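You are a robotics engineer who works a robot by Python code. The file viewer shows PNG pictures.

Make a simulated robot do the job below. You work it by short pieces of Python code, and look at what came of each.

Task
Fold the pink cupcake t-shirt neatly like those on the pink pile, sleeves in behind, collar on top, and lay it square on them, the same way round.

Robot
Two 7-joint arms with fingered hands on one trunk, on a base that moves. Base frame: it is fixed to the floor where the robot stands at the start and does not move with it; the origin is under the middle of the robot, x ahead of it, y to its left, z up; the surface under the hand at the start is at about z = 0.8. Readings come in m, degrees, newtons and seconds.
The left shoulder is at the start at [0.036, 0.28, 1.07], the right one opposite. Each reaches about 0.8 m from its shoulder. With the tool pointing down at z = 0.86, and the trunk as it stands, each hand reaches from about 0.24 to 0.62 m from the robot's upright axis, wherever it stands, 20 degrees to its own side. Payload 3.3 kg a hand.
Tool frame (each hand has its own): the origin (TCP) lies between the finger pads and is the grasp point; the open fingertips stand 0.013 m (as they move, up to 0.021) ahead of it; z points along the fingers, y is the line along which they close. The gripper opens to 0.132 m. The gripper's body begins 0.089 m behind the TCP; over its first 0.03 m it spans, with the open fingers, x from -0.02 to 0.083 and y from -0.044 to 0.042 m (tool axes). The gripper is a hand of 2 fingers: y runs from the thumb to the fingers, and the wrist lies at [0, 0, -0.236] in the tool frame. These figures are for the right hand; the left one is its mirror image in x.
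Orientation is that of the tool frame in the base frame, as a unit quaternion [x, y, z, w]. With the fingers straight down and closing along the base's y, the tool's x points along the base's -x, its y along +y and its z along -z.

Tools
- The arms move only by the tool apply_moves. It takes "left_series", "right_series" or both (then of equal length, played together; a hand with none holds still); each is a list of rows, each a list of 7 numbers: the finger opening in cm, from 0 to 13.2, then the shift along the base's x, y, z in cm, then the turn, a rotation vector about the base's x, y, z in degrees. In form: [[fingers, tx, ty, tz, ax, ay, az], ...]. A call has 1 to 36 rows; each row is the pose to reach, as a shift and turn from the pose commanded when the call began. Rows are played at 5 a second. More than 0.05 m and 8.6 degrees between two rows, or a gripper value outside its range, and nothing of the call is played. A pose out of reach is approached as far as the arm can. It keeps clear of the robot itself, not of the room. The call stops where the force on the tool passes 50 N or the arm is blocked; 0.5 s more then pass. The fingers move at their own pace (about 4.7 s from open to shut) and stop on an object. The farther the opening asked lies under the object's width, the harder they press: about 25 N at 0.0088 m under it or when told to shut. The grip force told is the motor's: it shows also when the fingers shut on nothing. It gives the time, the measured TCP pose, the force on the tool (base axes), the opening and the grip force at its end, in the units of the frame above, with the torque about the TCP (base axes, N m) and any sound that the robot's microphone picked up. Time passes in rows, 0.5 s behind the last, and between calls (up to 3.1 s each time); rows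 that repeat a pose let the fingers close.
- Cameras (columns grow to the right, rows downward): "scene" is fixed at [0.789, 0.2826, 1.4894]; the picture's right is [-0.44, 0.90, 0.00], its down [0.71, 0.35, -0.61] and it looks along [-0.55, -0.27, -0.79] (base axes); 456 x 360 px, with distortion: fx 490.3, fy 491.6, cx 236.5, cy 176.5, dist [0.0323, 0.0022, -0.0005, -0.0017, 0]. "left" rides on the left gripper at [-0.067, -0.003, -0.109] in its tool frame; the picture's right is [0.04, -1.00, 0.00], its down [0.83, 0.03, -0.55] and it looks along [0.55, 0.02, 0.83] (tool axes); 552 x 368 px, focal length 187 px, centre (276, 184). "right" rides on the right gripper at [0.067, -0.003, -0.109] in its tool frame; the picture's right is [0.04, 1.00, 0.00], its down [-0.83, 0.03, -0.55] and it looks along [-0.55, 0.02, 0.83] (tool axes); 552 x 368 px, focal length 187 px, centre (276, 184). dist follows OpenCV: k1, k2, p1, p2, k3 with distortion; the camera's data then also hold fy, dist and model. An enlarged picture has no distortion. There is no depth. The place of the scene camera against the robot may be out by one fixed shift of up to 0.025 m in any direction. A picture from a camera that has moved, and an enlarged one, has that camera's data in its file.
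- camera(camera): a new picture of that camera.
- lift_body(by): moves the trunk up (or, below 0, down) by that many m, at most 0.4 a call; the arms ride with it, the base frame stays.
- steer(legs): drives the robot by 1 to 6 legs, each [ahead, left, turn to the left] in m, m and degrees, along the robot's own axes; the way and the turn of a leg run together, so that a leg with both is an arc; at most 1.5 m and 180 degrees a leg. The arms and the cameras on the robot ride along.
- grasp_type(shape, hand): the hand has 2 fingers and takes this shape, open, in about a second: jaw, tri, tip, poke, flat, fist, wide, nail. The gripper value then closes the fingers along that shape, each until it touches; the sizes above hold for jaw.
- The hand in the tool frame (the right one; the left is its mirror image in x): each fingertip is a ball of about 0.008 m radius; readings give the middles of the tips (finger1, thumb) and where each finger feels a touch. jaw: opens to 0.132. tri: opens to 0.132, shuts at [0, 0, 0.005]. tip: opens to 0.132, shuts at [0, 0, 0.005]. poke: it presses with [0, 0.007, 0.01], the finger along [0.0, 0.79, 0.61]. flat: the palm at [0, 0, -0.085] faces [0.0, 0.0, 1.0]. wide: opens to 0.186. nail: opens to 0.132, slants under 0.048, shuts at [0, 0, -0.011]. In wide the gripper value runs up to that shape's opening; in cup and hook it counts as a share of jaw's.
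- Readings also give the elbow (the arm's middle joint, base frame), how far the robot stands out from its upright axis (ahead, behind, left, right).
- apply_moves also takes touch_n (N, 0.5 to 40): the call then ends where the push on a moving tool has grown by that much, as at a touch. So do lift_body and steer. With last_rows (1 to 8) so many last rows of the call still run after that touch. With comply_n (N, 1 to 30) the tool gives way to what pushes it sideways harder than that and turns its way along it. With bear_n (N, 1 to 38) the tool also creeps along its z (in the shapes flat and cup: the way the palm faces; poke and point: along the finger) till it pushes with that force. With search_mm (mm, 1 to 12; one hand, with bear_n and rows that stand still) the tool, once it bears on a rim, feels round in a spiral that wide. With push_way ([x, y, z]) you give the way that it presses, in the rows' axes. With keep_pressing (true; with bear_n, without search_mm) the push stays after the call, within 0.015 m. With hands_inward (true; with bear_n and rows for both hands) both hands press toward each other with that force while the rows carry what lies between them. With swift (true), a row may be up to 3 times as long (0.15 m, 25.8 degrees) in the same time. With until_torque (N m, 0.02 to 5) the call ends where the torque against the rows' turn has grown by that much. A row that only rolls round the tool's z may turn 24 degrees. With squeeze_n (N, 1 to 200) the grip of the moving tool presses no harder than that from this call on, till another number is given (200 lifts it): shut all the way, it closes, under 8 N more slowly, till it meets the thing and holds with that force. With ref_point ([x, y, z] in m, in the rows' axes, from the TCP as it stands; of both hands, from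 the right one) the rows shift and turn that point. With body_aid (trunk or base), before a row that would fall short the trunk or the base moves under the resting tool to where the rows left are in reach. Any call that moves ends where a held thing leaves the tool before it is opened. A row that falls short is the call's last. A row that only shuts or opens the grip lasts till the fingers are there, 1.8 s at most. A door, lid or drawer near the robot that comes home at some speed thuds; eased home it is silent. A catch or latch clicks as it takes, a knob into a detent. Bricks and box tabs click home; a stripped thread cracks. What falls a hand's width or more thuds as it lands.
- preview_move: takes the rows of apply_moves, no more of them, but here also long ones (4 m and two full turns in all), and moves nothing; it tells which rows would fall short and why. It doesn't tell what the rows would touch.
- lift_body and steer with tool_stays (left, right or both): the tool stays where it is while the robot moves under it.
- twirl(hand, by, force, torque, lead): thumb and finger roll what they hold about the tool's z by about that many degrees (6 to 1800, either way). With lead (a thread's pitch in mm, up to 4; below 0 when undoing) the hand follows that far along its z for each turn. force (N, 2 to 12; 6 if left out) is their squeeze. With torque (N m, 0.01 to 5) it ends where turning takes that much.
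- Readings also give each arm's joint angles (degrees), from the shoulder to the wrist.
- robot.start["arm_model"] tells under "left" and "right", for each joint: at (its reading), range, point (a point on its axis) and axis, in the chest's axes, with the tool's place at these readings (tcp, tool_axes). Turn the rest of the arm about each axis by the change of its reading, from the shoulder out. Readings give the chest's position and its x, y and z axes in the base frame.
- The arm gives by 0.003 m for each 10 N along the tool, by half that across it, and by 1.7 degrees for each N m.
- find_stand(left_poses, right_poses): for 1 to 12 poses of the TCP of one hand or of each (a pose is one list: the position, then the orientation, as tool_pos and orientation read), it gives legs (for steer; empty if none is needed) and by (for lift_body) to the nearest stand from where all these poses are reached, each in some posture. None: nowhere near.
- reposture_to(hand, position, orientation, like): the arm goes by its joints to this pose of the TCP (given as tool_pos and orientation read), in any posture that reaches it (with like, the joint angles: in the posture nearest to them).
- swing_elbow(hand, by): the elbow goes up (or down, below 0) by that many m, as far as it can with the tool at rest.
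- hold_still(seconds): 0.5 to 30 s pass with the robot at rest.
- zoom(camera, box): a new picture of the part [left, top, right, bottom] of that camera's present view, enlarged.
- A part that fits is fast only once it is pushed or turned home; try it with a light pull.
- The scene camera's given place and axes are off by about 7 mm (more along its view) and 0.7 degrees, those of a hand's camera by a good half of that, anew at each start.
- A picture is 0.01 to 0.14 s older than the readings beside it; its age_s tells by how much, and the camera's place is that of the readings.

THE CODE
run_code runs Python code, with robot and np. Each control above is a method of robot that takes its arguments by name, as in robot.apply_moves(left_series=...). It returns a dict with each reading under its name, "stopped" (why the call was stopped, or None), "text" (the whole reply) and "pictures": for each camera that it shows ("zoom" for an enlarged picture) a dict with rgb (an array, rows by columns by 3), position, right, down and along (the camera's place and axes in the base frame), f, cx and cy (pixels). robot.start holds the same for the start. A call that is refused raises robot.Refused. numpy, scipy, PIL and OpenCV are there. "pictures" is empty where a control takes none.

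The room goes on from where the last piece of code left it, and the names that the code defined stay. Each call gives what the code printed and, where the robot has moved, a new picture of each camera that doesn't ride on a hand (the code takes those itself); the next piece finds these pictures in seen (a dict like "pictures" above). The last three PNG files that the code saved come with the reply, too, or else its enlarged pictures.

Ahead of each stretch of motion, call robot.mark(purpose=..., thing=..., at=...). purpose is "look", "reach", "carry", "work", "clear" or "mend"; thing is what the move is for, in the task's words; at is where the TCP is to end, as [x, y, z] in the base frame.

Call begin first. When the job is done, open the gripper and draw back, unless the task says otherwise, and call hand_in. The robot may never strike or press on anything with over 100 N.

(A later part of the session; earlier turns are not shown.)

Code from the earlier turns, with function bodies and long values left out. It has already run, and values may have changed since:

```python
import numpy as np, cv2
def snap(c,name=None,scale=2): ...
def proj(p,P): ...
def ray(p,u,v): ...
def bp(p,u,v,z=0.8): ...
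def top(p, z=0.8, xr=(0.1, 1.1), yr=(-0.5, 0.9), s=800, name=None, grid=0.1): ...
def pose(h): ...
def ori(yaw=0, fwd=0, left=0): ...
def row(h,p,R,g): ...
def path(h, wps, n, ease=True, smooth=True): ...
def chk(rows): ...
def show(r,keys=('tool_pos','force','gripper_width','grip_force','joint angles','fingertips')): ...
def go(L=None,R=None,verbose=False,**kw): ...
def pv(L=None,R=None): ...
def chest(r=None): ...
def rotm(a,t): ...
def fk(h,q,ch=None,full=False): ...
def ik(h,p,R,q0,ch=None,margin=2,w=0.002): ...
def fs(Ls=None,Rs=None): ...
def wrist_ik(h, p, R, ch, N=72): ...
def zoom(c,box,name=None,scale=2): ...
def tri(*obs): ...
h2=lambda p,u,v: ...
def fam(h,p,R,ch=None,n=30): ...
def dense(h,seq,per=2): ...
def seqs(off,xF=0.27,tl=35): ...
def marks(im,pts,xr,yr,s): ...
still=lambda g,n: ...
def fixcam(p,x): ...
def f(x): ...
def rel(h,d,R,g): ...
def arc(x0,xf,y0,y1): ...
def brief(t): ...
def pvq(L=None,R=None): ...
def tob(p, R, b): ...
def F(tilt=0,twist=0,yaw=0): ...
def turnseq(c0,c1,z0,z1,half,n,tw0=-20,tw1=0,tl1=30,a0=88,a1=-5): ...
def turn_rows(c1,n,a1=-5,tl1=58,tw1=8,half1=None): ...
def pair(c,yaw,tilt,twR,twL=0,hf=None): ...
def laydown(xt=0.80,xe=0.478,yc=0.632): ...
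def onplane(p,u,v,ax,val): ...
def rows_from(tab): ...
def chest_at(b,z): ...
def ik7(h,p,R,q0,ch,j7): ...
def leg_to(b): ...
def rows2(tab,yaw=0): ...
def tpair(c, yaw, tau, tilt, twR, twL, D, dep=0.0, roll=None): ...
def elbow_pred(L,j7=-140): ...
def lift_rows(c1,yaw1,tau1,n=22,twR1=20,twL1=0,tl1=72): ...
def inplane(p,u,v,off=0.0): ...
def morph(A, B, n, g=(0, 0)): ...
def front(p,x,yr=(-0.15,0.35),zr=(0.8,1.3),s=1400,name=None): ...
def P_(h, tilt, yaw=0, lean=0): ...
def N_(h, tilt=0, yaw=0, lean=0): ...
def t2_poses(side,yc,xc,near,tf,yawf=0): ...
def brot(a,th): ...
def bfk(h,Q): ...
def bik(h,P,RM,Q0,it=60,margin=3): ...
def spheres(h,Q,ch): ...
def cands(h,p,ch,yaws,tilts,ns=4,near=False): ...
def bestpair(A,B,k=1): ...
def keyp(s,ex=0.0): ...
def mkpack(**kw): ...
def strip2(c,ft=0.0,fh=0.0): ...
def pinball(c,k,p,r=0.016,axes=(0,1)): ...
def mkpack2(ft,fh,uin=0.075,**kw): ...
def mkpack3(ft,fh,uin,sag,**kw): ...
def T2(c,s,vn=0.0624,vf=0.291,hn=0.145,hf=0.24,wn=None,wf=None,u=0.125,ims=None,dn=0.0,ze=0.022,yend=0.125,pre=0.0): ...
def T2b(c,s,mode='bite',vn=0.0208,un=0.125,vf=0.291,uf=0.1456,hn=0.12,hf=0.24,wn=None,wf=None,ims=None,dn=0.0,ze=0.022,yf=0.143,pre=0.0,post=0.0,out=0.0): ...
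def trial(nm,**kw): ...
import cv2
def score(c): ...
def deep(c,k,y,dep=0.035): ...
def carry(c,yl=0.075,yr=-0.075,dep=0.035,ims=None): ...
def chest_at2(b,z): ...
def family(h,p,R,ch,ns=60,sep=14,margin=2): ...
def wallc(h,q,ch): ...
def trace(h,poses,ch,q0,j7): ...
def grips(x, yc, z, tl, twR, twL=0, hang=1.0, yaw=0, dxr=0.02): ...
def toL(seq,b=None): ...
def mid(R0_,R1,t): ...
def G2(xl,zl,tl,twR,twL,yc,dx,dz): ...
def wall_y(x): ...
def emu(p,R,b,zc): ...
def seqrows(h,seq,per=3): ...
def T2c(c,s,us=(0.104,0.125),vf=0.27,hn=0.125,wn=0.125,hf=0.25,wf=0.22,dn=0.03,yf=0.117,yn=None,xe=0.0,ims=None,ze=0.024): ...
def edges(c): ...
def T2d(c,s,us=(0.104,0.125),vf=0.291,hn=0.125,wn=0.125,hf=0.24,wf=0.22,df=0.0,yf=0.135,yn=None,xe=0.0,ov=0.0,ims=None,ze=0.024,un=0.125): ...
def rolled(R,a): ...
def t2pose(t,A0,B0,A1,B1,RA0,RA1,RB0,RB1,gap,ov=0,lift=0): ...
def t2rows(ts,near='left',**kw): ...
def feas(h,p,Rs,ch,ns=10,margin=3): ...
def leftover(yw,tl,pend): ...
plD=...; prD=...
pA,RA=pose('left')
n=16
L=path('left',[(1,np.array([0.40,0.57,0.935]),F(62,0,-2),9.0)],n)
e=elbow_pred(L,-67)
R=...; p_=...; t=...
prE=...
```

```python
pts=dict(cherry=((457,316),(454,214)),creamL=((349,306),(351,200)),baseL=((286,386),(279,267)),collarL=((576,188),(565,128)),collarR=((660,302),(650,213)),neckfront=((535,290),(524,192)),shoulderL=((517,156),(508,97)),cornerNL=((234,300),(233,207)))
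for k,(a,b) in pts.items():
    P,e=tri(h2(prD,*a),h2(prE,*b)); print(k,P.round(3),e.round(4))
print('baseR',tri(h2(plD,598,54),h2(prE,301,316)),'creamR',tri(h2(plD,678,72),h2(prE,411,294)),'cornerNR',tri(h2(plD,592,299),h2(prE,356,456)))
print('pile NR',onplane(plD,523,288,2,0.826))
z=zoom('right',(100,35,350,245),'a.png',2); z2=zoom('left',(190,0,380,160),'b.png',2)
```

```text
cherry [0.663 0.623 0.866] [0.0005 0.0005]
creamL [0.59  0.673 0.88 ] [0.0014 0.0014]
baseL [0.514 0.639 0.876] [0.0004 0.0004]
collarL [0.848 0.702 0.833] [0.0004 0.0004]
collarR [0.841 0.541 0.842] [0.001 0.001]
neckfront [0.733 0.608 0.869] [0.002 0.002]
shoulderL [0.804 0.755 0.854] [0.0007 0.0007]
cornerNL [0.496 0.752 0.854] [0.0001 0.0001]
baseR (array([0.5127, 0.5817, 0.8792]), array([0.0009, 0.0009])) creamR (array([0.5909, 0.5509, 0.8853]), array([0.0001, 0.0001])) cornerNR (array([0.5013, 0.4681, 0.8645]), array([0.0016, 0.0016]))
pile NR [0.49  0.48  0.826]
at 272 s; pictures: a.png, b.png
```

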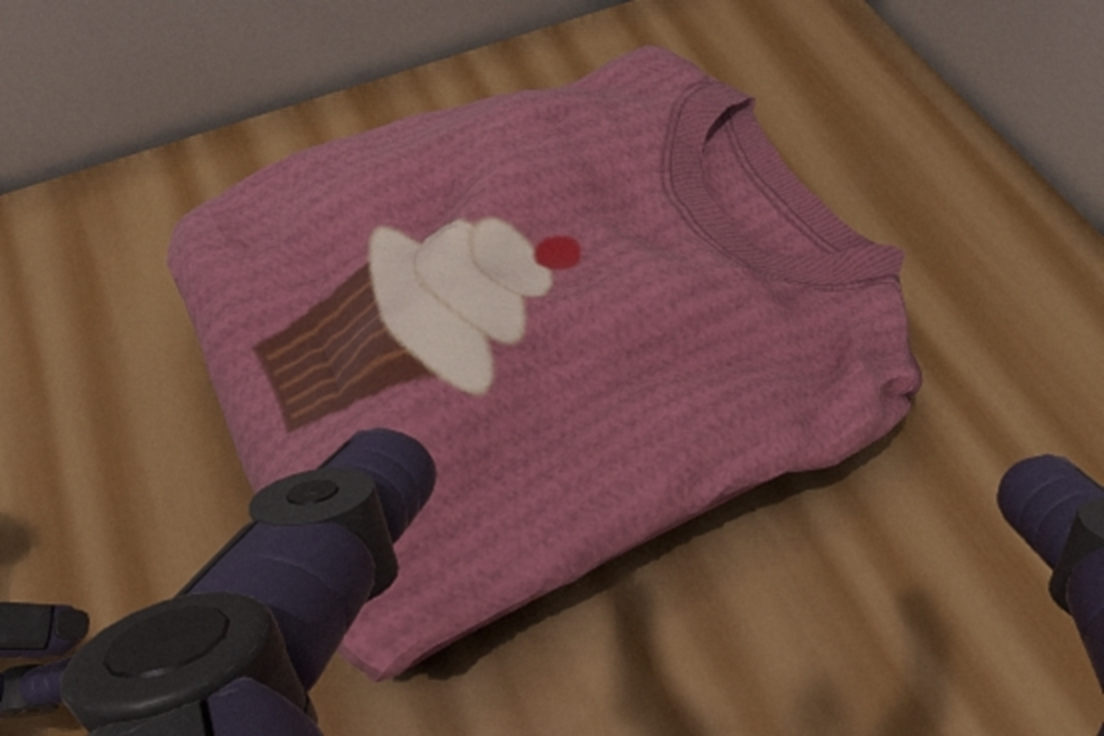

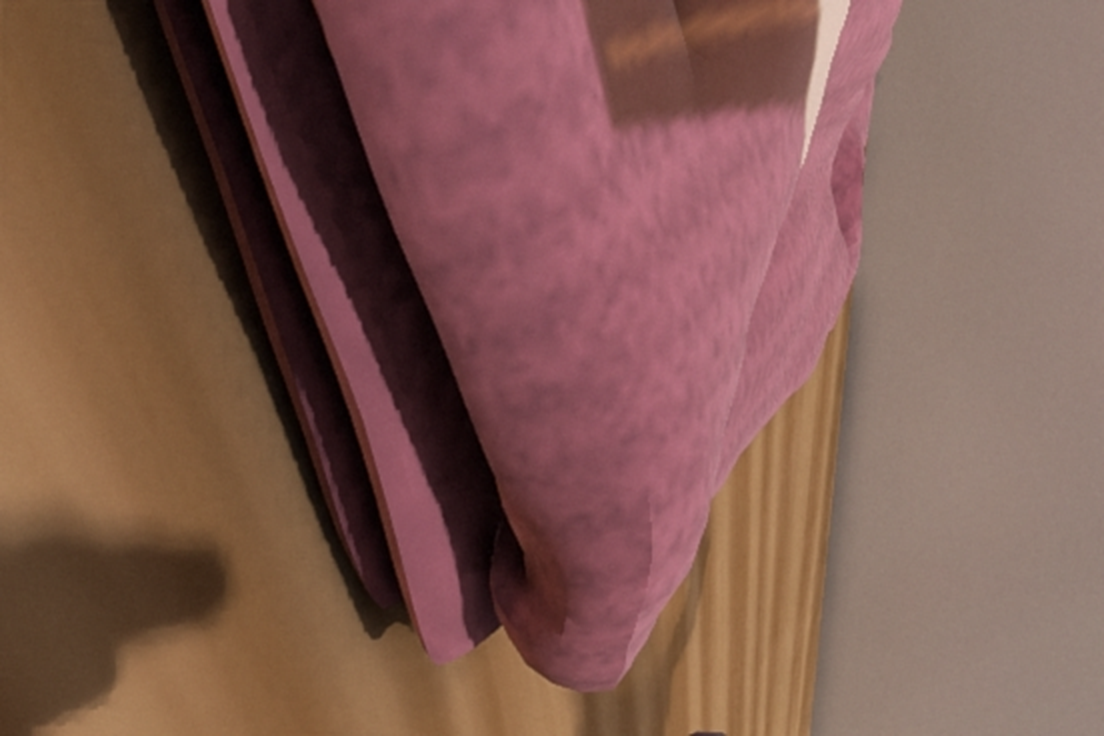

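```python
from scipy import ndimage as ndi
def warp(p,z,xs,ys):
    X,Y=np.meshgrid(xs,ys,indexing='ij'); P=np.stack([X,Y,np.full_like(X,z)],-1)-np.array(p['position'])
    a=P@np.array(p['along']); u=p['cx']+p['f']*(P@np.array(p['right']))/a; v=p['cy']+p['f']*(P@np.array(p['down']))/a
    return cv2.remap(p['rgb'].astype(np.float32),u.astype(np.float32),v.astype(np.float32),cv2.INTER_CUBIC)
def hmap(pa,pb,name,sig=9):
    xs=np.arange(0.87,0.46,-0.001); ys=np.arange(0.79,0.42,-0.001); zs=np.arange(0.83,0.905,0.002); C=[]
    for z in zs:
        A=warp(pa,z,xs,ys); B=warp(pb,z,xs,ys); ok=((A[...,0]>A[...,2]*1.05)&(A[...,0]>80)&(B[...,0]>B[...,2]*1.05)&(B[...,0]>80)).astype(float)
        ok=ndi.minimum_filter(ok,7)
        a=A.mean(2); b=B.mean(2); a=ndi.gaussian_filter(a,1)-ndi.gaussian_filter(a,4); b=ndi.gaussian_filter(b,1)-ndi.gaussian_filter(b,4)
        a=np.tanh(a/3)*ok; b=np.tanh(b/3)*ok; g=lambda m:ndi.gaussian_filter(m,sig)
        C.append(g(a*b)/np.sqrt(g(a*a)*g(b*b)+1e-4))
    C=np.array(C); Z=zs[C.argmax(0)]; q=C.max(0)
    print('     y:',' '.join('%4d'%round(y*1000) for y in ys[30::25]))
    for i in range(35,len(xs)-20,25): print('x %.3f'%xs[i],' '.join('%4d'%round((Z[i,j]-0.833)*1000) if q[i,j]>0.5 else '   .' for j in range(30,len(ys),25)))
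    return Z,q
Z,q=hmap(prD,prE,'a.png')
```

```text
y:  760  735  710  685  660  635  610  585  560  535  510  485  460  435
x 0.835    .    .    .    .    .    .    .    .    .    9    .    .    .    .
x 0.810    .    .    .   25   15   15    .    .   13   13    .    .    .    .
x 0.785    .   27   31   31   19   15   15   13   13    .    .    .    .   25
x 0.760    .   25    .   37   37    .    .    .    .   21    .   25    .    .
x 0.735    .    .    .   41   39   35   33    .    .   27    .   23   25    .
x 0.710    .    .   47   47   45   35   35    .    .    .    5    .    .   55
x 0.685    .    .   49   49   49   41   41   45   47    .   33   37   33    .
x 0.660    .    .   49   51   53   41   41    .    .   33   37   37    .    .
x 0.635   33    .   47   45   51   51   47    .    3   31   37   37    .    .
x 0.610    .    .   47   43   41   51   63    .    .   33   35   35    1    3
x 0.585    .   41   45   43   41   51   67    .    7    1   33   33   -3    .
x 0.560    .   39   41   39   37   39   63    .   61    .   37   33    .    .
x 0.535    .   37   37   39   37   35   63    .    .    .   41   35    .    .
x 0.510    .    .   41   41   39   37    .    .    .   11   39    .    .    .
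x 0.485    .    .    .    .   35    .   57   63    .    .    .    .    .   -3
at 272 s; pictures: none, as the robot has not moved
```

```python
zE=zoom('right',(100,35,350,245),'b.png',2); print(zE['rgb'].shape,zE['f'])
for p_,R_ in (((0.665,0.355,1.07),P_('right',58,60)),((0.66,0.36,1.08),P_('right',58,55)),((0.65,0.37,1.10),P_('right',56,52))):
    R=path('right',[(1,np.array(p_),R_,13.0)],7); t=pvq(None,R); print(chk(R),t)
    if 'short' not in t: break
if 'short' not in t:
    robot.mark(purpose='clear',thing='pink cupcake t-shirt',at=list(p_))
    go(None,R); pr=snap('right','r.png',2); prF=pr
    uv=np.array([proj(pr,np.array(P))[:2] for P in ((0.48,0.46,0.86),(0.48,0.77,0.86),(0.85,0.77,0.86),(0.85,0.44,0.84))]); print(uv)
```

```text
(368, 552, 3) 328.0
(np.float64(1.47), np.float64(1.06)) right hand would fall short: row 4 (row 4: joint 1, 7 at its end (1 is at the shoulder); short by 0.016 m and 1.0 degrees; another posture of the arm reaches the last pos
(np.float64(1.49), np.float64(0.39)) right hand would fall short: row 5, 6, 7 (row 5: joint 1, 7 at its end (1 is at the shoulder); short by 0.008 m and 0.0 degrees; another posture of the arm reaches the la
(np.float64(1.61), np.float64(0.41)) every row is in reach
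t 274.1 stopped None
left {'tool_pos': [0.4203, 0.5229, 0.8946], 'force': [0.1, -0.6, -1.7], 'gripper_width': 0.0353, 'grip_force': 0.2, 'joint angles': [71.0, -12.9, -72.0, 103.2, -61.4, -62.6, -67.1], 'fingertips': [[0.0001, 0.0258, 0.0052], [0.0, -0.027, 0.0048]]} z-axis [ 0.81 -0.3  -0.51]
right {'tool_pos': [0.6496, 0.3698, 1.1002], 'force': [2.3, 0.5, 0.0], 'gripper_width': 0.1299, 'grip_force': 0.1, 'joint angles': [158.6, 81.3, -109.4, 102.0, -74.6, 14.3, -169.7], 'fingertips': [[0.0, 0.0727, 0.0051], [0.0, -0.074, 0.0049]]} z-axis [ 0.51  0.65 -0.56]
[[166.36725036 247.04889441]
 [107.49267663 131.30967911]
 [245.15035129  67.28867205]
 [323.94136242 155.35054652]]
at 274 s; pictures: scene, b.png, r.png
```

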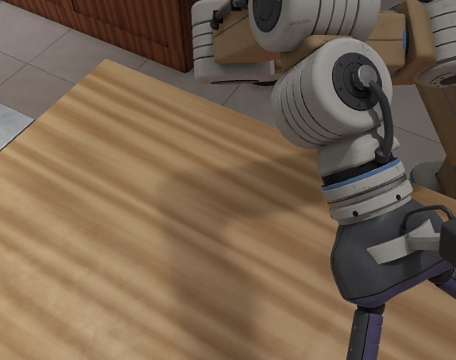

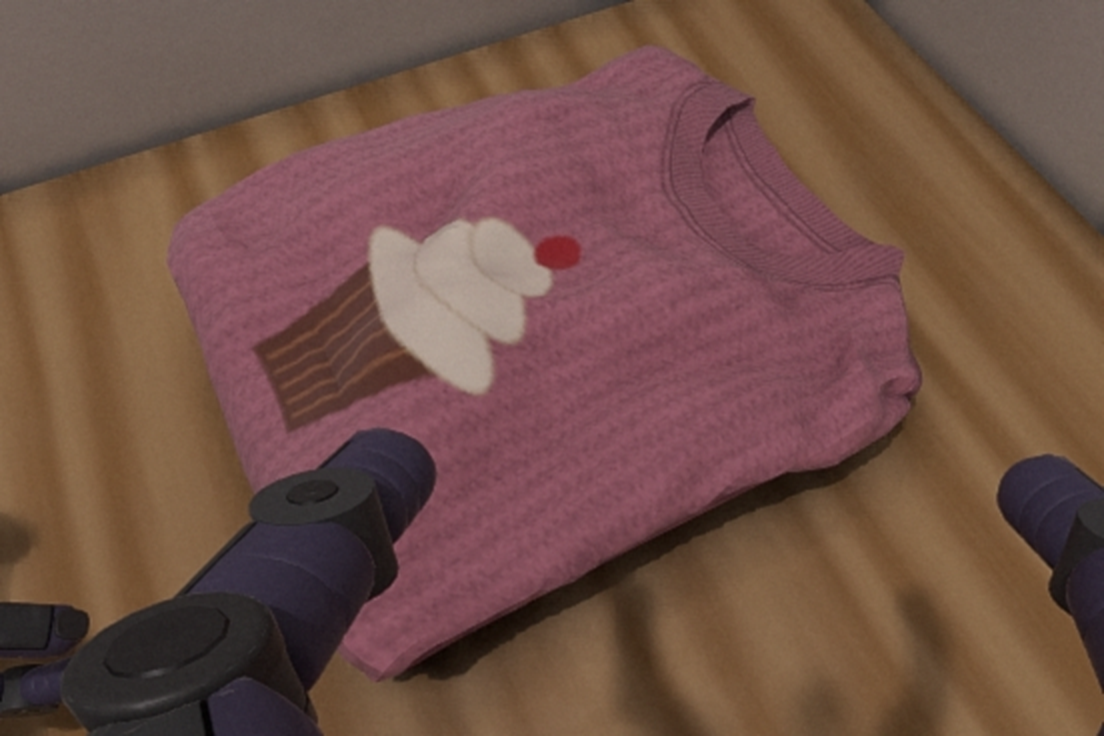

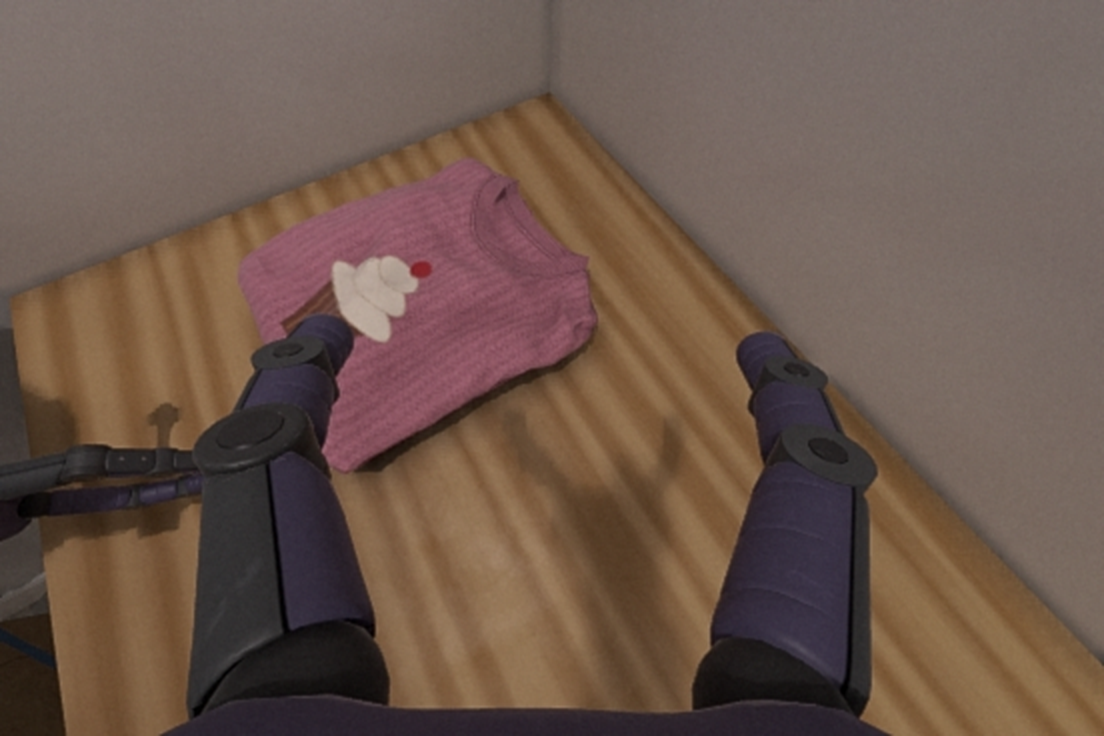

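```python
zF=zoom('right',(100,65,320,245),'b.png',2)
Z,q=hmap(zE,zF,'a.png',sig=8)
```

```text
y:  760  735  710  685  660  635  610  585  560  535  510  485  460  435
x 0.835    .    .    .    .    .    .    1    .    9   11    .    .    .    .
x 0.810    .    .    .   15   15   15   15   13   13   15    9    .    .    .
x 0.785    .   29   31   33   19   17   15   15   13   13   19   15    1    .
x 0.760   17   27   33   39   37   27   21   19   21   19   15   25   17   -3
x 0.735   65    .   39   43   41   35   33   29   35   29   21   23   27   19
x 0.710    .    .   47   45   45   35   35   39   41   35   27   31   27   55
x 0.685    .    .   49   49   49   41   41   45   47   29   33   39   33   69
x 0.660    .    .   49   51   53   43   41   43   45   31   37   39   33   71
x 0.635   31   39   45   47   49   51   49   49   39   31   37   39   35   71
x 0.610   33   41   45   41   41   49   57   55   45   33   35   37   -3    3
x 0.585   35   41   43   41   41   51   57   57   53   35   33   37   -3   71
x 0.560   35   37   39   37   33   37   49   59   47   29   33   33   39   67
x 0.535   33   33   35   37   33   31    .    .    .    .   25   25   39   71
x 0.510   29   61   37   37   35   39   47    .    .    .    .   11   41   71
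x 0.485   37   53   67   25   29   47   71   71    .    .   11   35   17    .
at 274 s; pictures: b.png
```

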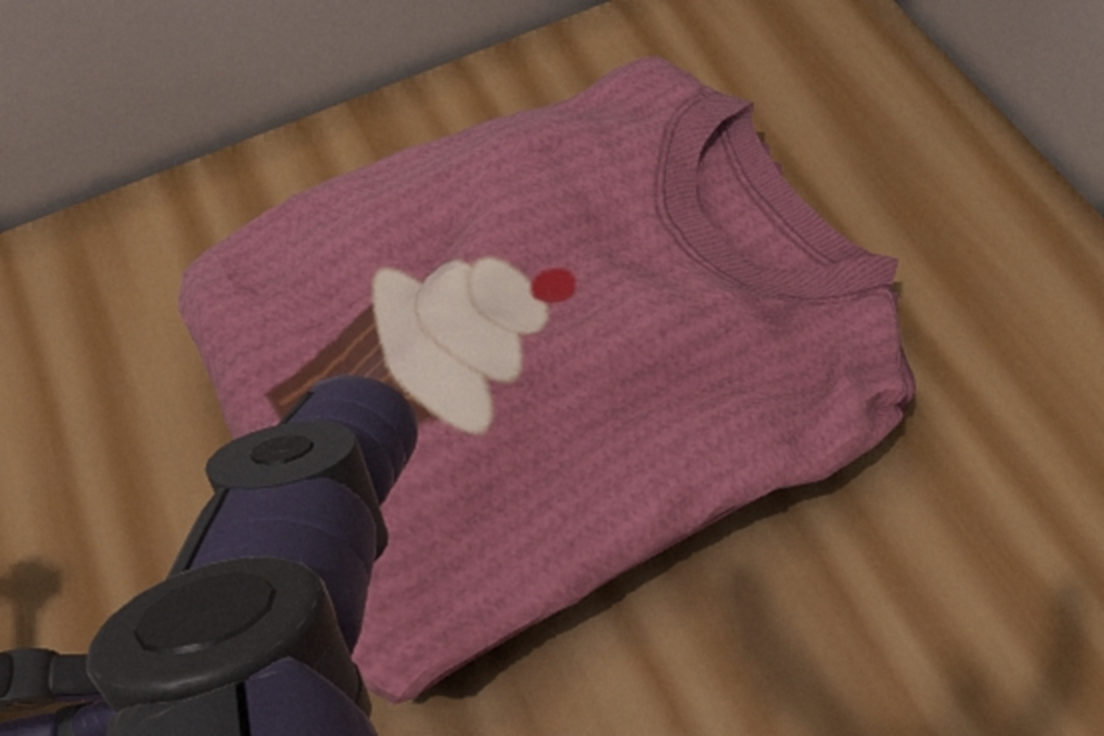

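```python
pA,RA=pose('left'); pB,RB=pose('right')
for tl,yw in ((62,-14),(68,-14)):
    Rp=F(tl,0,yw); P=np.array([0.61,0.583,0.889])
    L=path('left',[(0.35,np.array([0.48,0.54,0.945]),mid(RA,Rp,0.4),4),(0.75,P+[-0.005,0,0.05],Rp,4),(1,P,Rp,4)],14); print('left',tl,chk(L),pvq(L,None))
for tl,yw in ((50,45),(60,45),(68,45),(68,35)):
    Rp=P_('right',tl,yw); P=np.array([0.595,0.597,0.858]); P2=np.array([0.675,0.68,0.858])
    R=path('right',[(0.75,P+[0,-0.005,0.065],Rp,4),(1,P,Rp,4)],18)+[row('right',p,Rp,4) for p in (P+[0,0,0.03],P+[0.02,0.02,0.06],P2+[-0.02,-0.02,0.06],P2+[0,0,0.035],P2)]
    print('right',tl,yw,chk(R),pvq(None,R))
```

```text
left 62 (np.float64(3.74), np.float64(0.86)) left hand would fall short: row 8, 9, 10, 11, 12, 13, 14 (row 8: the arm would meet the robot's body; short by 0.011 m and 0.0 degrees; no clear posture reaches the last 
left 68 (np.float64(3.74), np.float64(1.37)) left hand would fall short: row 9, 10, 11, 12, 13, 14 (row 9: the arm would meet the robot's body; short by 0.004 m and 0.0 degrees; no clear posture reaches the last pos
right 50 45 (np.float64(5.87), np.float64(0.82)) every row is in reach
right 60 45 (np.float64(5.87), np.float64(0.73)) every row is in reach
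right 68 45 (np.float64(5.87), np.float64(1.27)) every row is in reach
right 68 35 (np.float64(5.87), np.float64(1.89)) right hand would fall short: row 16, 17, 18 (row 16: the arm would meet the other arm; short by 0.01 m and 0.0 degrees; another posture of the arm reaches the last pose;
at 274 s; pictures: scene
```

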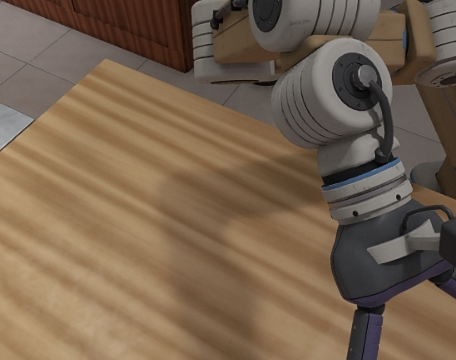

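```python
zb=zoom('left',(240,0,390,100),'a.png',2)
Rp=P_('right',56,52); P=np.array([0.587,0.598,0.855])
R=path('right',[(0.68,P+[0.002,-0.012,0.075],Rp,4.0),(1,P,Rp,3.0)],21)
R+=[row('right',P,Rp,3.0)]*2+[row('right',P+np.array(d),Rp,3.0) for d in ((0,0,0.012),(0,0,0.032),(0.004,0.004,0.054),(0.016,0.016,0.072),(0.034,0.032,0.08))]
t=pvq(None,R); print(chk(R),t)
if 'short' not in t and chk(R)[0]<5:
    robot.mark(purpose='work',thing='pink cupcake t-shirt (pat the fold flat)',at=[float(x) for x in P])
    go(None,R); za=zoom('left',(240,0,390,100),'b.png',2); pr=snap('right','r.png',2)
```

```text
(np.float64(2.54), np.float64(0.04)) every row is in reach
t 280.2 stopped None
left {'tool_pos': [0.4205, 0.5229, 0.8945], 'force': [-0.1, -0.8, -1.7], 'gripper_width': 0.0353, 'grip_force': 0.0, 'joint angles': [71.0, -13.2, -72.0, 103.0, -61.7, -62.8, -66.9], 'fingertips': [[0.0001, 0.0258, 0.0052], [0.0, -0.027, 0.0048]]} z-axis [ 0.81 -0.3  -0.5 ]
right {'tool_pos': [0.6218, 0.6302, 0.9353], 'force': [2.0, 0.3, 0.8], 'gripper_width': 0.0294, 'grip_force': 0.0, 'joint angles': [118.8, 47.2, -114.3, 112.0, -36.9, -25.8, -141.6], 'fingertips': [[-0.0005, 0.0235, 0.0051], [-0.0006, -0.025, 0.0054]]} z-axis [ 0.51  0.65 -0.56]
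at 280 s; pictures: scene, a.png, b.png, r.png
```

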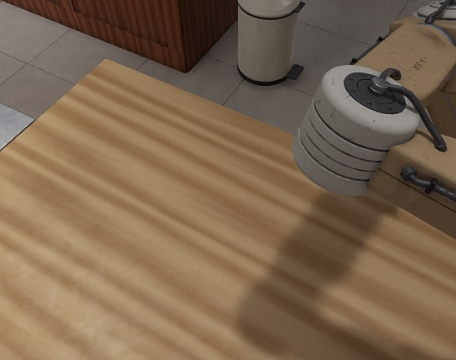

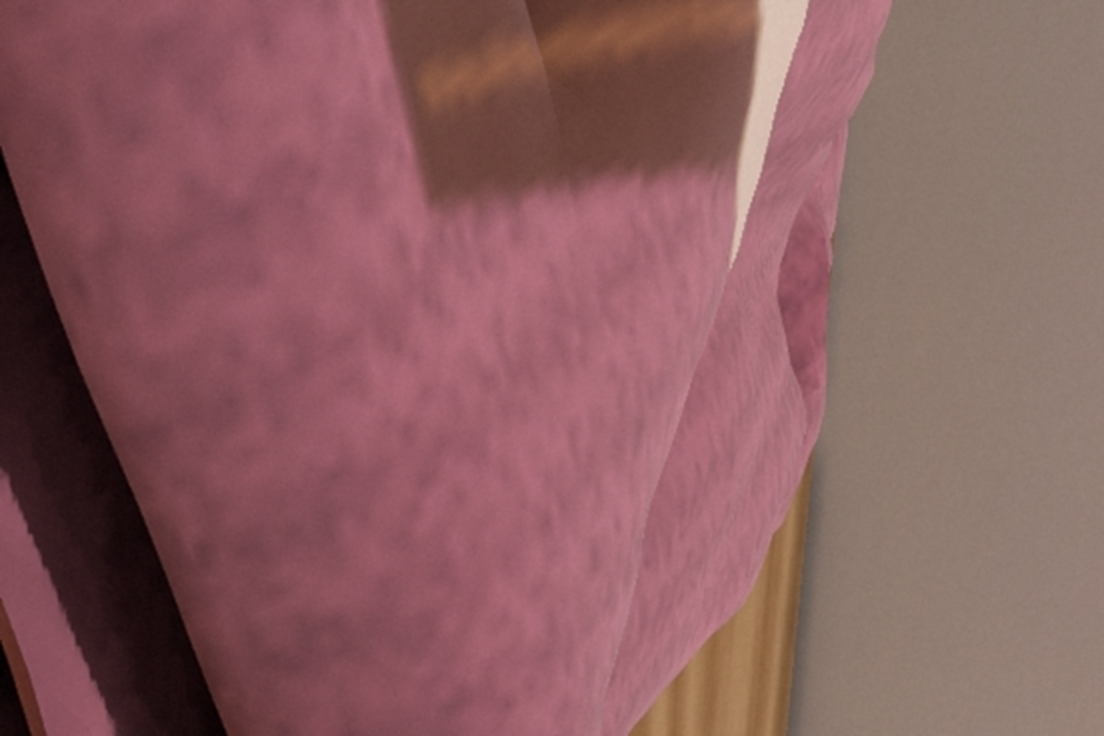

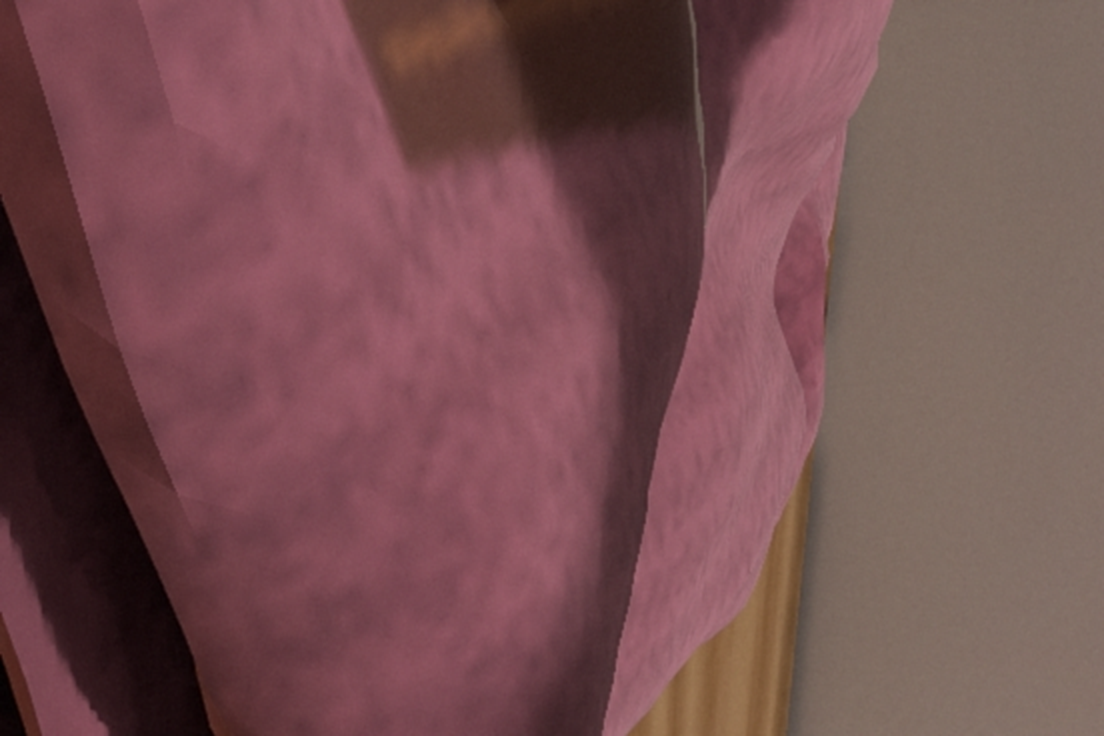

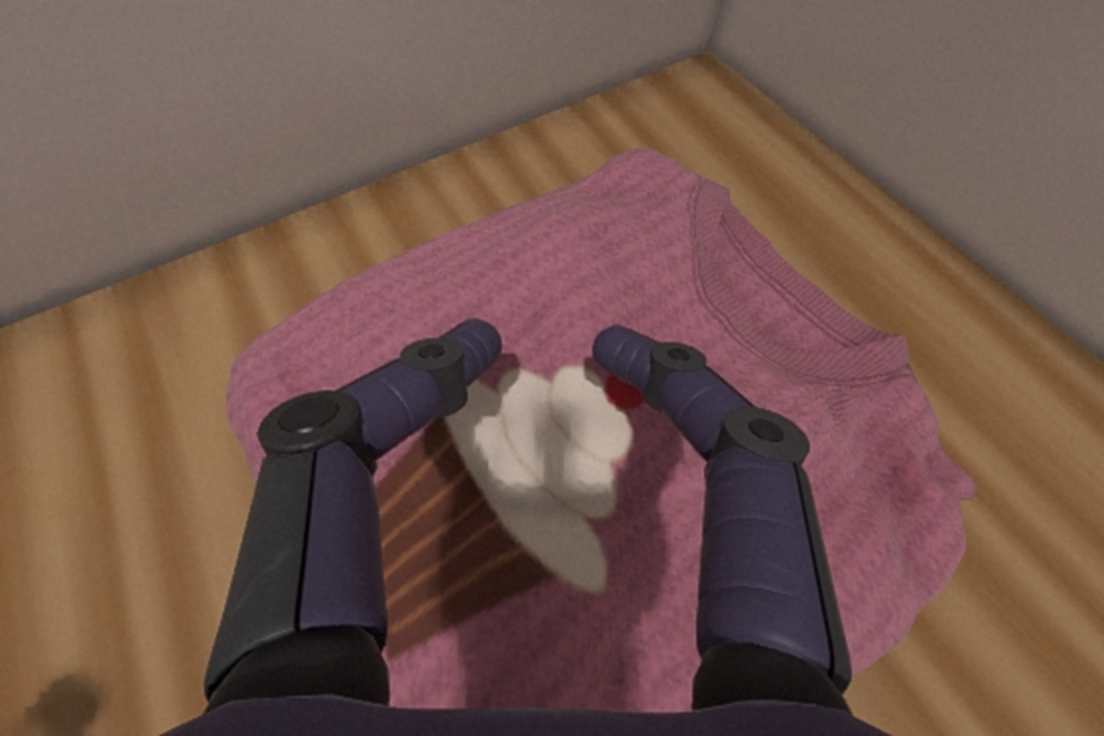

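```python
Rp=P_('right',56,52); P2=np.array([0.674,0.685,0.855]); P3=np.array([0.697,0.58,0.855])
seq=[P2+d for d in ([-0.032,-0.034,0.075],[-0.014,-0.015,0.064],[-0.004,-0.004,0.046],[0,0,0.028],[0,0,0.012],[0,0,0.002],[0,0,0],[0,0,0],[0,0,0.012],[0,0,0.032],[0.002,-0.008,0.054],[0.007,-0.03,0.068],[0.014,-0.06,0.07])]
seq+=[P3+d for d in ([-0.003,0.018,0.062],[0,0.004,0.045],[0,0,0.027],[0,0,0.011],[0,0,0.002],[0,0,0],[0,0,0],[0,0,0.012],[0,0,0.032],[-0.002,-0.006,0.055])]
R=[row('right',p,Rp,3.0) for p in seq]; p1=seq[-1]; pe=np.array([0.665,0.46,1.03])
for t_ in np.linspace(0,1,9)[1:]:
    s=np.sin(t_*np.pi/2); R.append(row('right',p1+(pe-p1)*s,mid(Rp,P_('right',54,56),s),3.0+9*t_))
t=pvq(None,R); print(len(R),chk(R),t)
if 'short' not in t and chk(R)[0]<5:
    robot.mark(purpose='work',thing='pink cupcake t-shirt (pat the fold flat)',at=[float(x) for x in P2])
    go(None,R); pr=snap('right','r.png',2); prG=pr; im=top(pr,0.865,(0.42,0.88),(0.40,0.84),1700,'a.png',0.05)
```

```text
31 (np.float64(3.28), np.float64(0.87)) every row is in reach
t 286.8 stopped None
left {'tool_pos': [0.4201, 0.5232, 0.8946], 'force': [0.1, -0.6, -1.7], 'gripper_width': 0.0353, 'grip_force': 0.0, 'joint angles': [70.9, -12.8, -72.3, 103.2, -61.0, -62.6, -67.3], 'fingertips': [[0.0001, 0.0258, 0.0052], [0.0, -0.027, 0.0048]]} z-axis [ 0.81 -0.3  -0.5 ]
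right {'tool_pos': [0.6644, 0.4597, 1.0297], 'force': [2.3, 0.1, 0.4], 'gripper_width': 0.117, 'grip_force': 0.1, 'joint angles': [137.9, 74.9, -110.1, 105.9, -54.1, 6.9, -165.2], 'fingertips': [[0.0004, 0.0682, 0.0054], [-0.0002, -0.069, 0.0049]]} z-axis [ 0.45  0.68 -0.58]
at 287 s; pictures: scene, r.png, a.png
```

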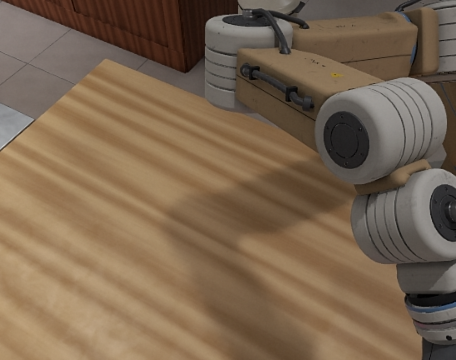

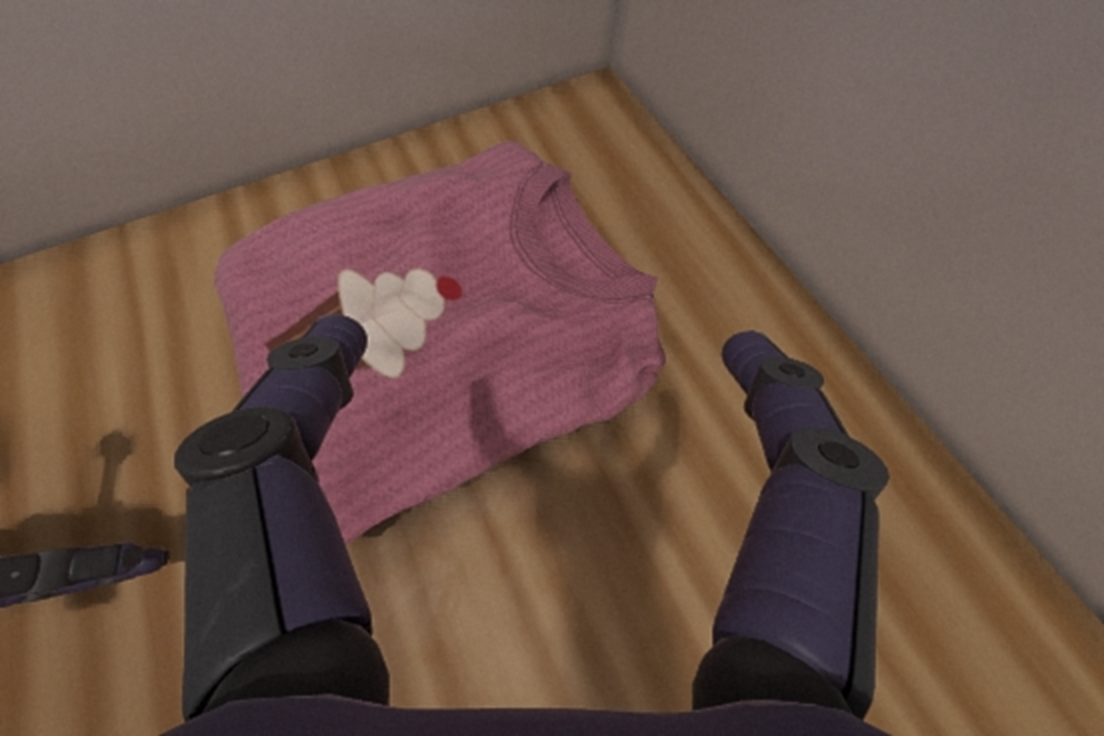

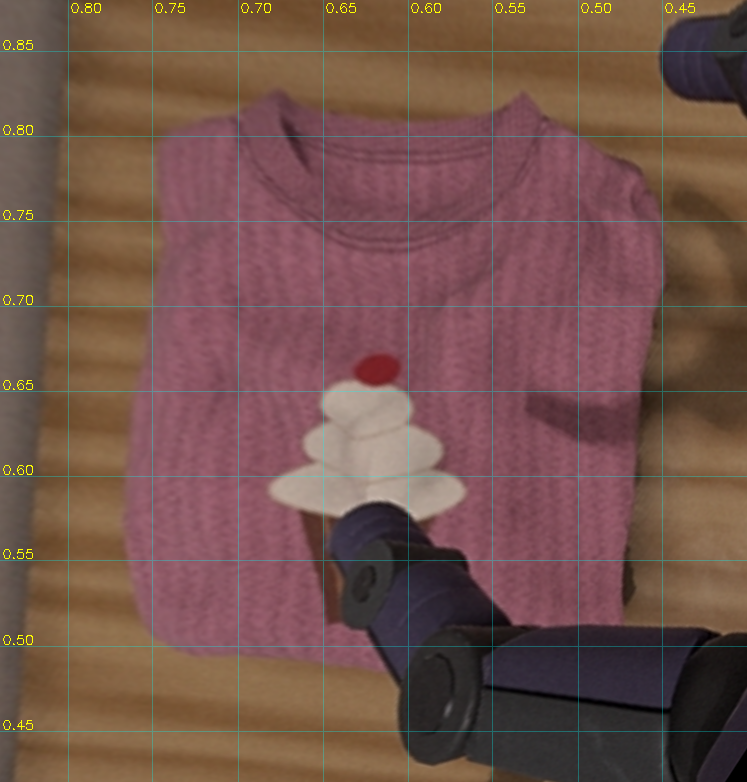

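```python
zG=zoom('right',(95,55,345,280),'b.png',2)
pA,RA=pose('left')
R=path('right',[(1,np.array([0.612,0.395,1.03]),P_('right',56,54),13.0)],9)
L=path('left',[(1,pA+[-0.008,0.003,0.02],RA,8.0)],9)
t=pvq(L,R); print(chk(R),t)
if 'short' not in t:
    robot.mark(purpose='clear',thing='pink cupcake t-shirt',at=[0.612,0.395,1.03])
    r=go(L,R); print(r['left_elbow']); pr=snap('right','r.png',2); prH=pr; zH=zoom('right',(100,35,350,245),'b.png',2)
    Z,q=hmap(zG,zH,'a.png',sig=8); im=top(zH,0.865,(0.42,0.88),(0.40,0.84),1700,'a.png',0.05)
```

```text
(np.float64(1.13), np.float64(0.37)) every row is in reach
t 289.1 stopped None
left {'tool_pos': [0.4122, 0.5264, 0.9145], 'force': [0.2, -0.5, -1.8], 'gripper_width': 0.0792, 'grip_force': 0.0, 'joint angles': [74.5, -14.5, -68.9, 105.0, -73.1, -61.5, -55.7], 'fingertips': [[0.0003, 0.0479, 0.0051], [0.0001, -0.0481, 0.0045]]} z-axis [ 0.81 -0.3  -0.5 ]
right {'tool_pos': [0.6126, 0.3948, 1.0302], 'force': [2.4, 0.1, 0.2], 'gripper_width': 0.128, 'grip_force': 0.1, 'joint angles': [144.8, 90.8, -102.7, 120.7, -67.8, 7.0, -163.7], 'fingertips': [[-0.0003, 0.0722, 0.0051], [0.0002, -0.0727, 0.0039]]} z-axis [ 0.49  0.67 -0.56]
[0.164, 0.818, 0.992]
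     y:  760  735  710  685  660  635  610  585  560  535  510  485  460  435
x 0.835   49   57    .   13   13    3    7   17   13   13   -3   -3   -3   -3
x 0.810    .    .    .   17   21   19   17   17   17   17   17    3   -3   -3
x 0.785    .   33   37   35   29   21   21   19   17   15   19   17   13    3
x 0.760   65   31   39   43   45   27   23   23   23   21   17   23   17    .
x 0.735    .    .   41   43   41   39   37   31   27   29   23   23   27    7
x 0.710    .    .   47   39   37   29   27   31   37   35   31   33   27   -3
x 0.685    .    .   47   39   37   31   29    .   45   35   37   39   33   67
x 0.660    .   39   41   41   45   45   35    .   45   35   39   41   35   29
x 0.635   35   41   43   39   39   41   45   41   41   33    .    .   33    .
x 0.610    .   45   47   43   33   39   49   41   41   35   37   37   -3   -3
x 0.585    .   45   47   47   37   45   49   51   53   37   33   35   -3   69
x 0.560    .   43   45   45   37   35    .    .    .   51   35   31    .   69
x 0.535    .   41   43   45   41   37    .    3    .   57   49   33   37    .
x 0.510    .    .   45   43   43   39   39    .    .    .    .    .   -3    .
x 0.485    .    .    .   27   31   29    .    .    .    .    .    .    .    .
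at 289 s; pictures: scene, r.png, b.png, a.png
```

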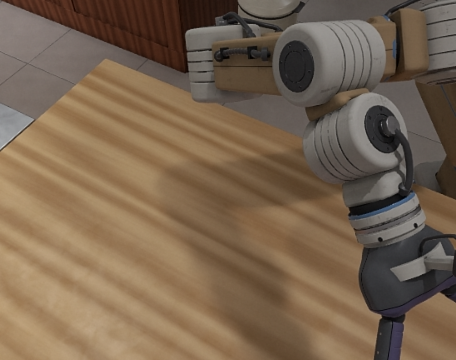

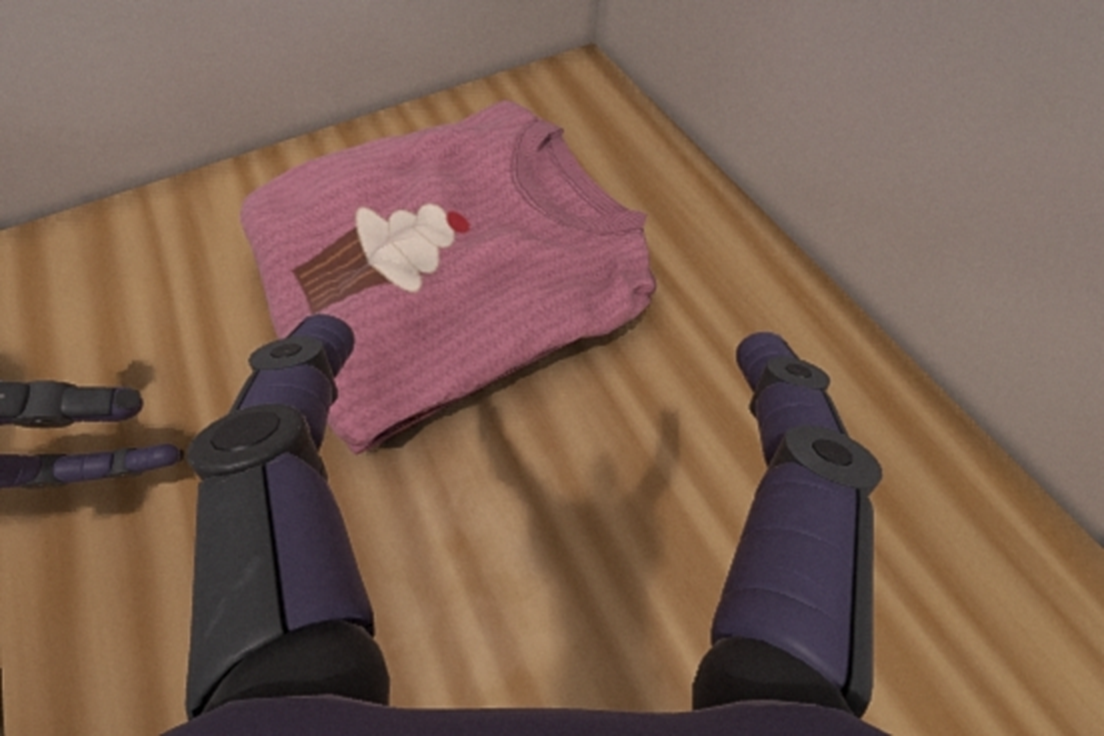

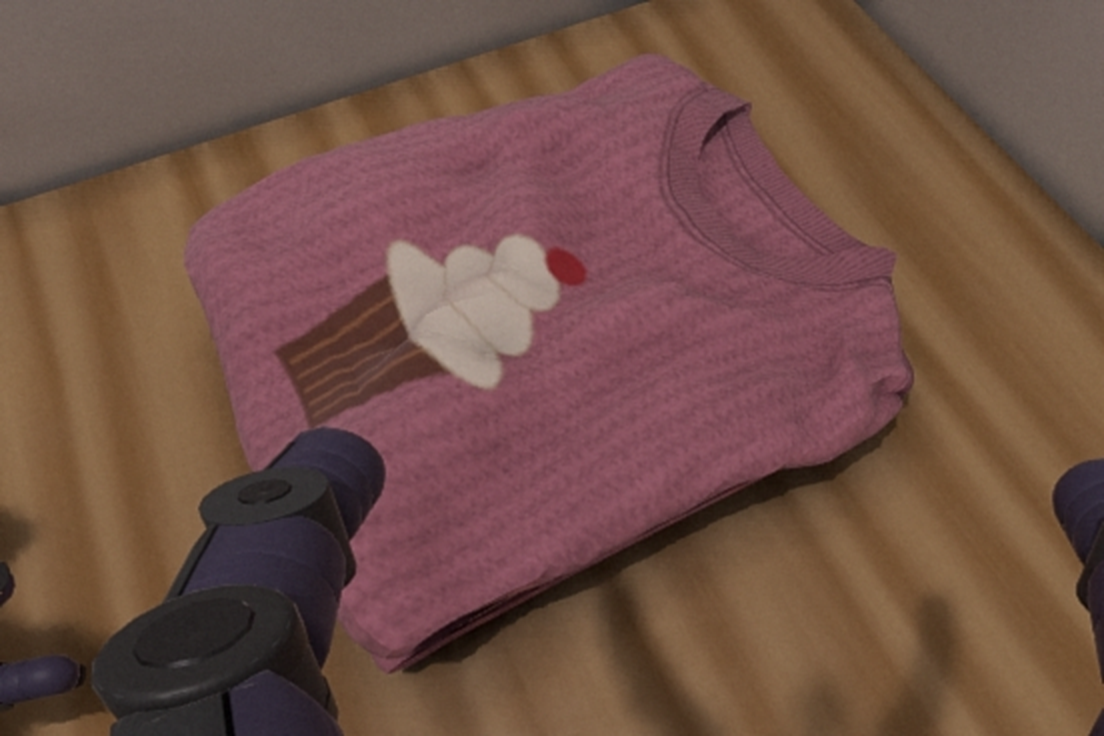

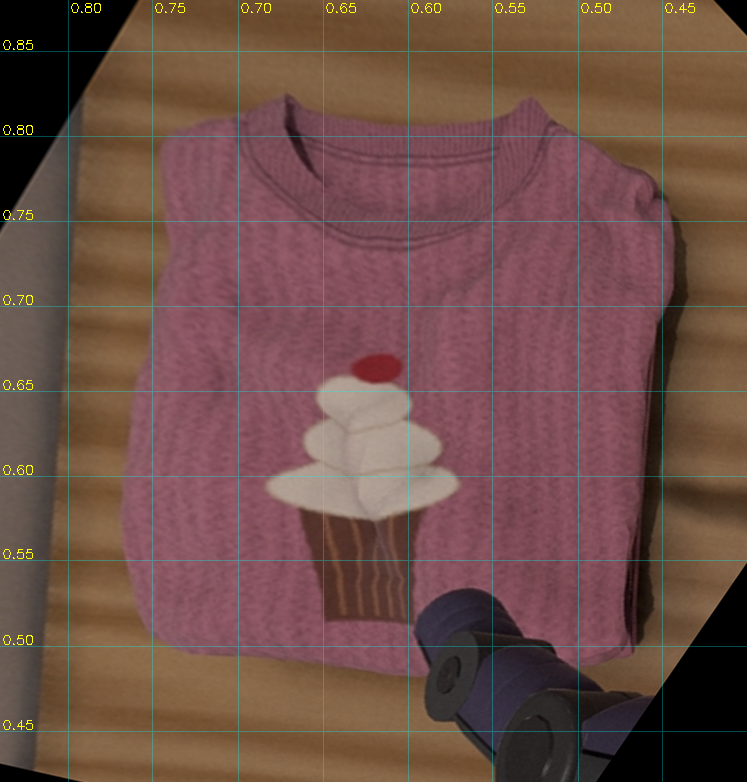

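```python
pl=snap('left','l.png',2); zl=zoom('left',(200,0,380,120),'a.png',2)
```

```text
at 289 s; pictures: l.png, a.png
```

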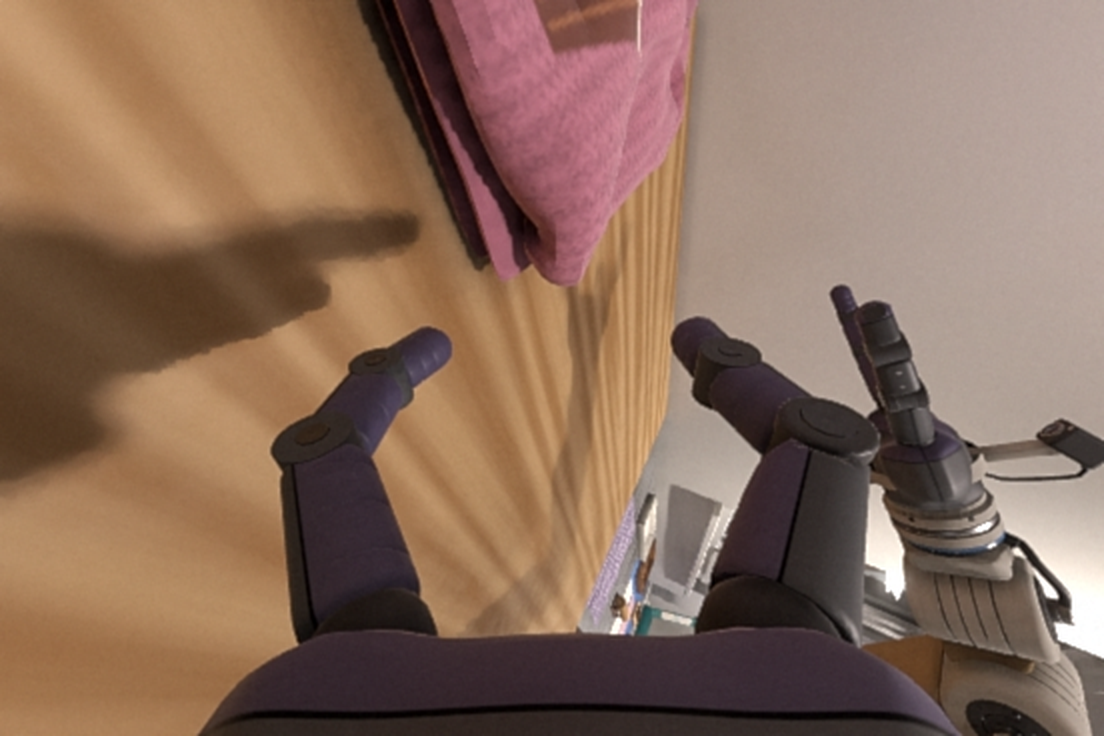

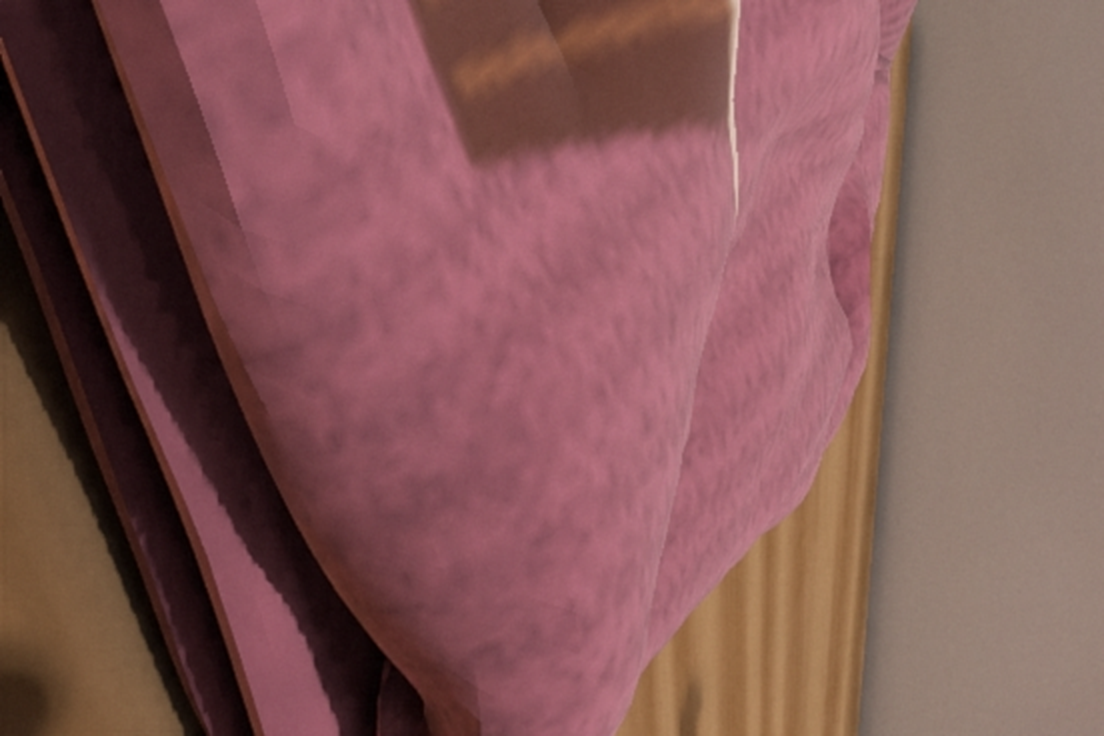

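```python
for nm,a,b in (('baseR',(474,165),(309,422)),('base top R',(728,115),(441,373)),('cream R',(737,215),(492,389))):
    P,e=tri(h2(zl,*a),h2(zH,*b)); print(nm,P.round(3),'height',round(P[2]-0.833,3),e.round(4))
print('silhouette',[onplane(zl,u,v,0,x) for u,v in ((715,310),(690,420),(660,570)) for x in (0.54,0.57)])
Rp=P_('right',56,62); P=np.array([0.553,0.560,0.855])
R=path('right',[(0.66,P+[0.008,-0.015,0.078],Rp,4.2),(1,P,Rp,3.0)],19)
R+=[row('right',P,Rp,3.0)]*2+[row('right',P+np.array(d),Rp,3.0) for d in ((0,0,0.012),(0,0,0.032),(0.002,-0.006,0.055))]
p1=P+[0.002,-0.006,0.055]; pe=np.array([0.615,0.40,1.03])
for t_ in np.linspace(0,1,12)[1:]:
    s=np.sin(t_*np.pi/2); R.append(row('right',p1+(pe-p1)*s,mid(Rp,P_('right',56,54),s),3.0+7*t_))
print(len(R),chk(R),pvq(None,R))
```

```text
baseR [0.515 0.586 0.877] height 0.044 [0.0027 0.0027]
base top R [0.578 0.572 0.887] height 0.054 [0.0006 0.0006]
cream R [0.593 0.555 0.882] height 0.049 [0.0008 0.0008]
silhouette [array([0.54 , 0.557, 0.897]), array([0.57 , 0.547, 0.886]), array([0.54 , 0.542, 0.892]), array([0.57, 0.53, 0.88]), array([0.54 , 0.517, 0.885]), array([0.57 , 0.501, 0.871])]
35 (np.float64(2.91), np.float64(1.14)) every row is in reach
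at 289 s; pictures: scene
```

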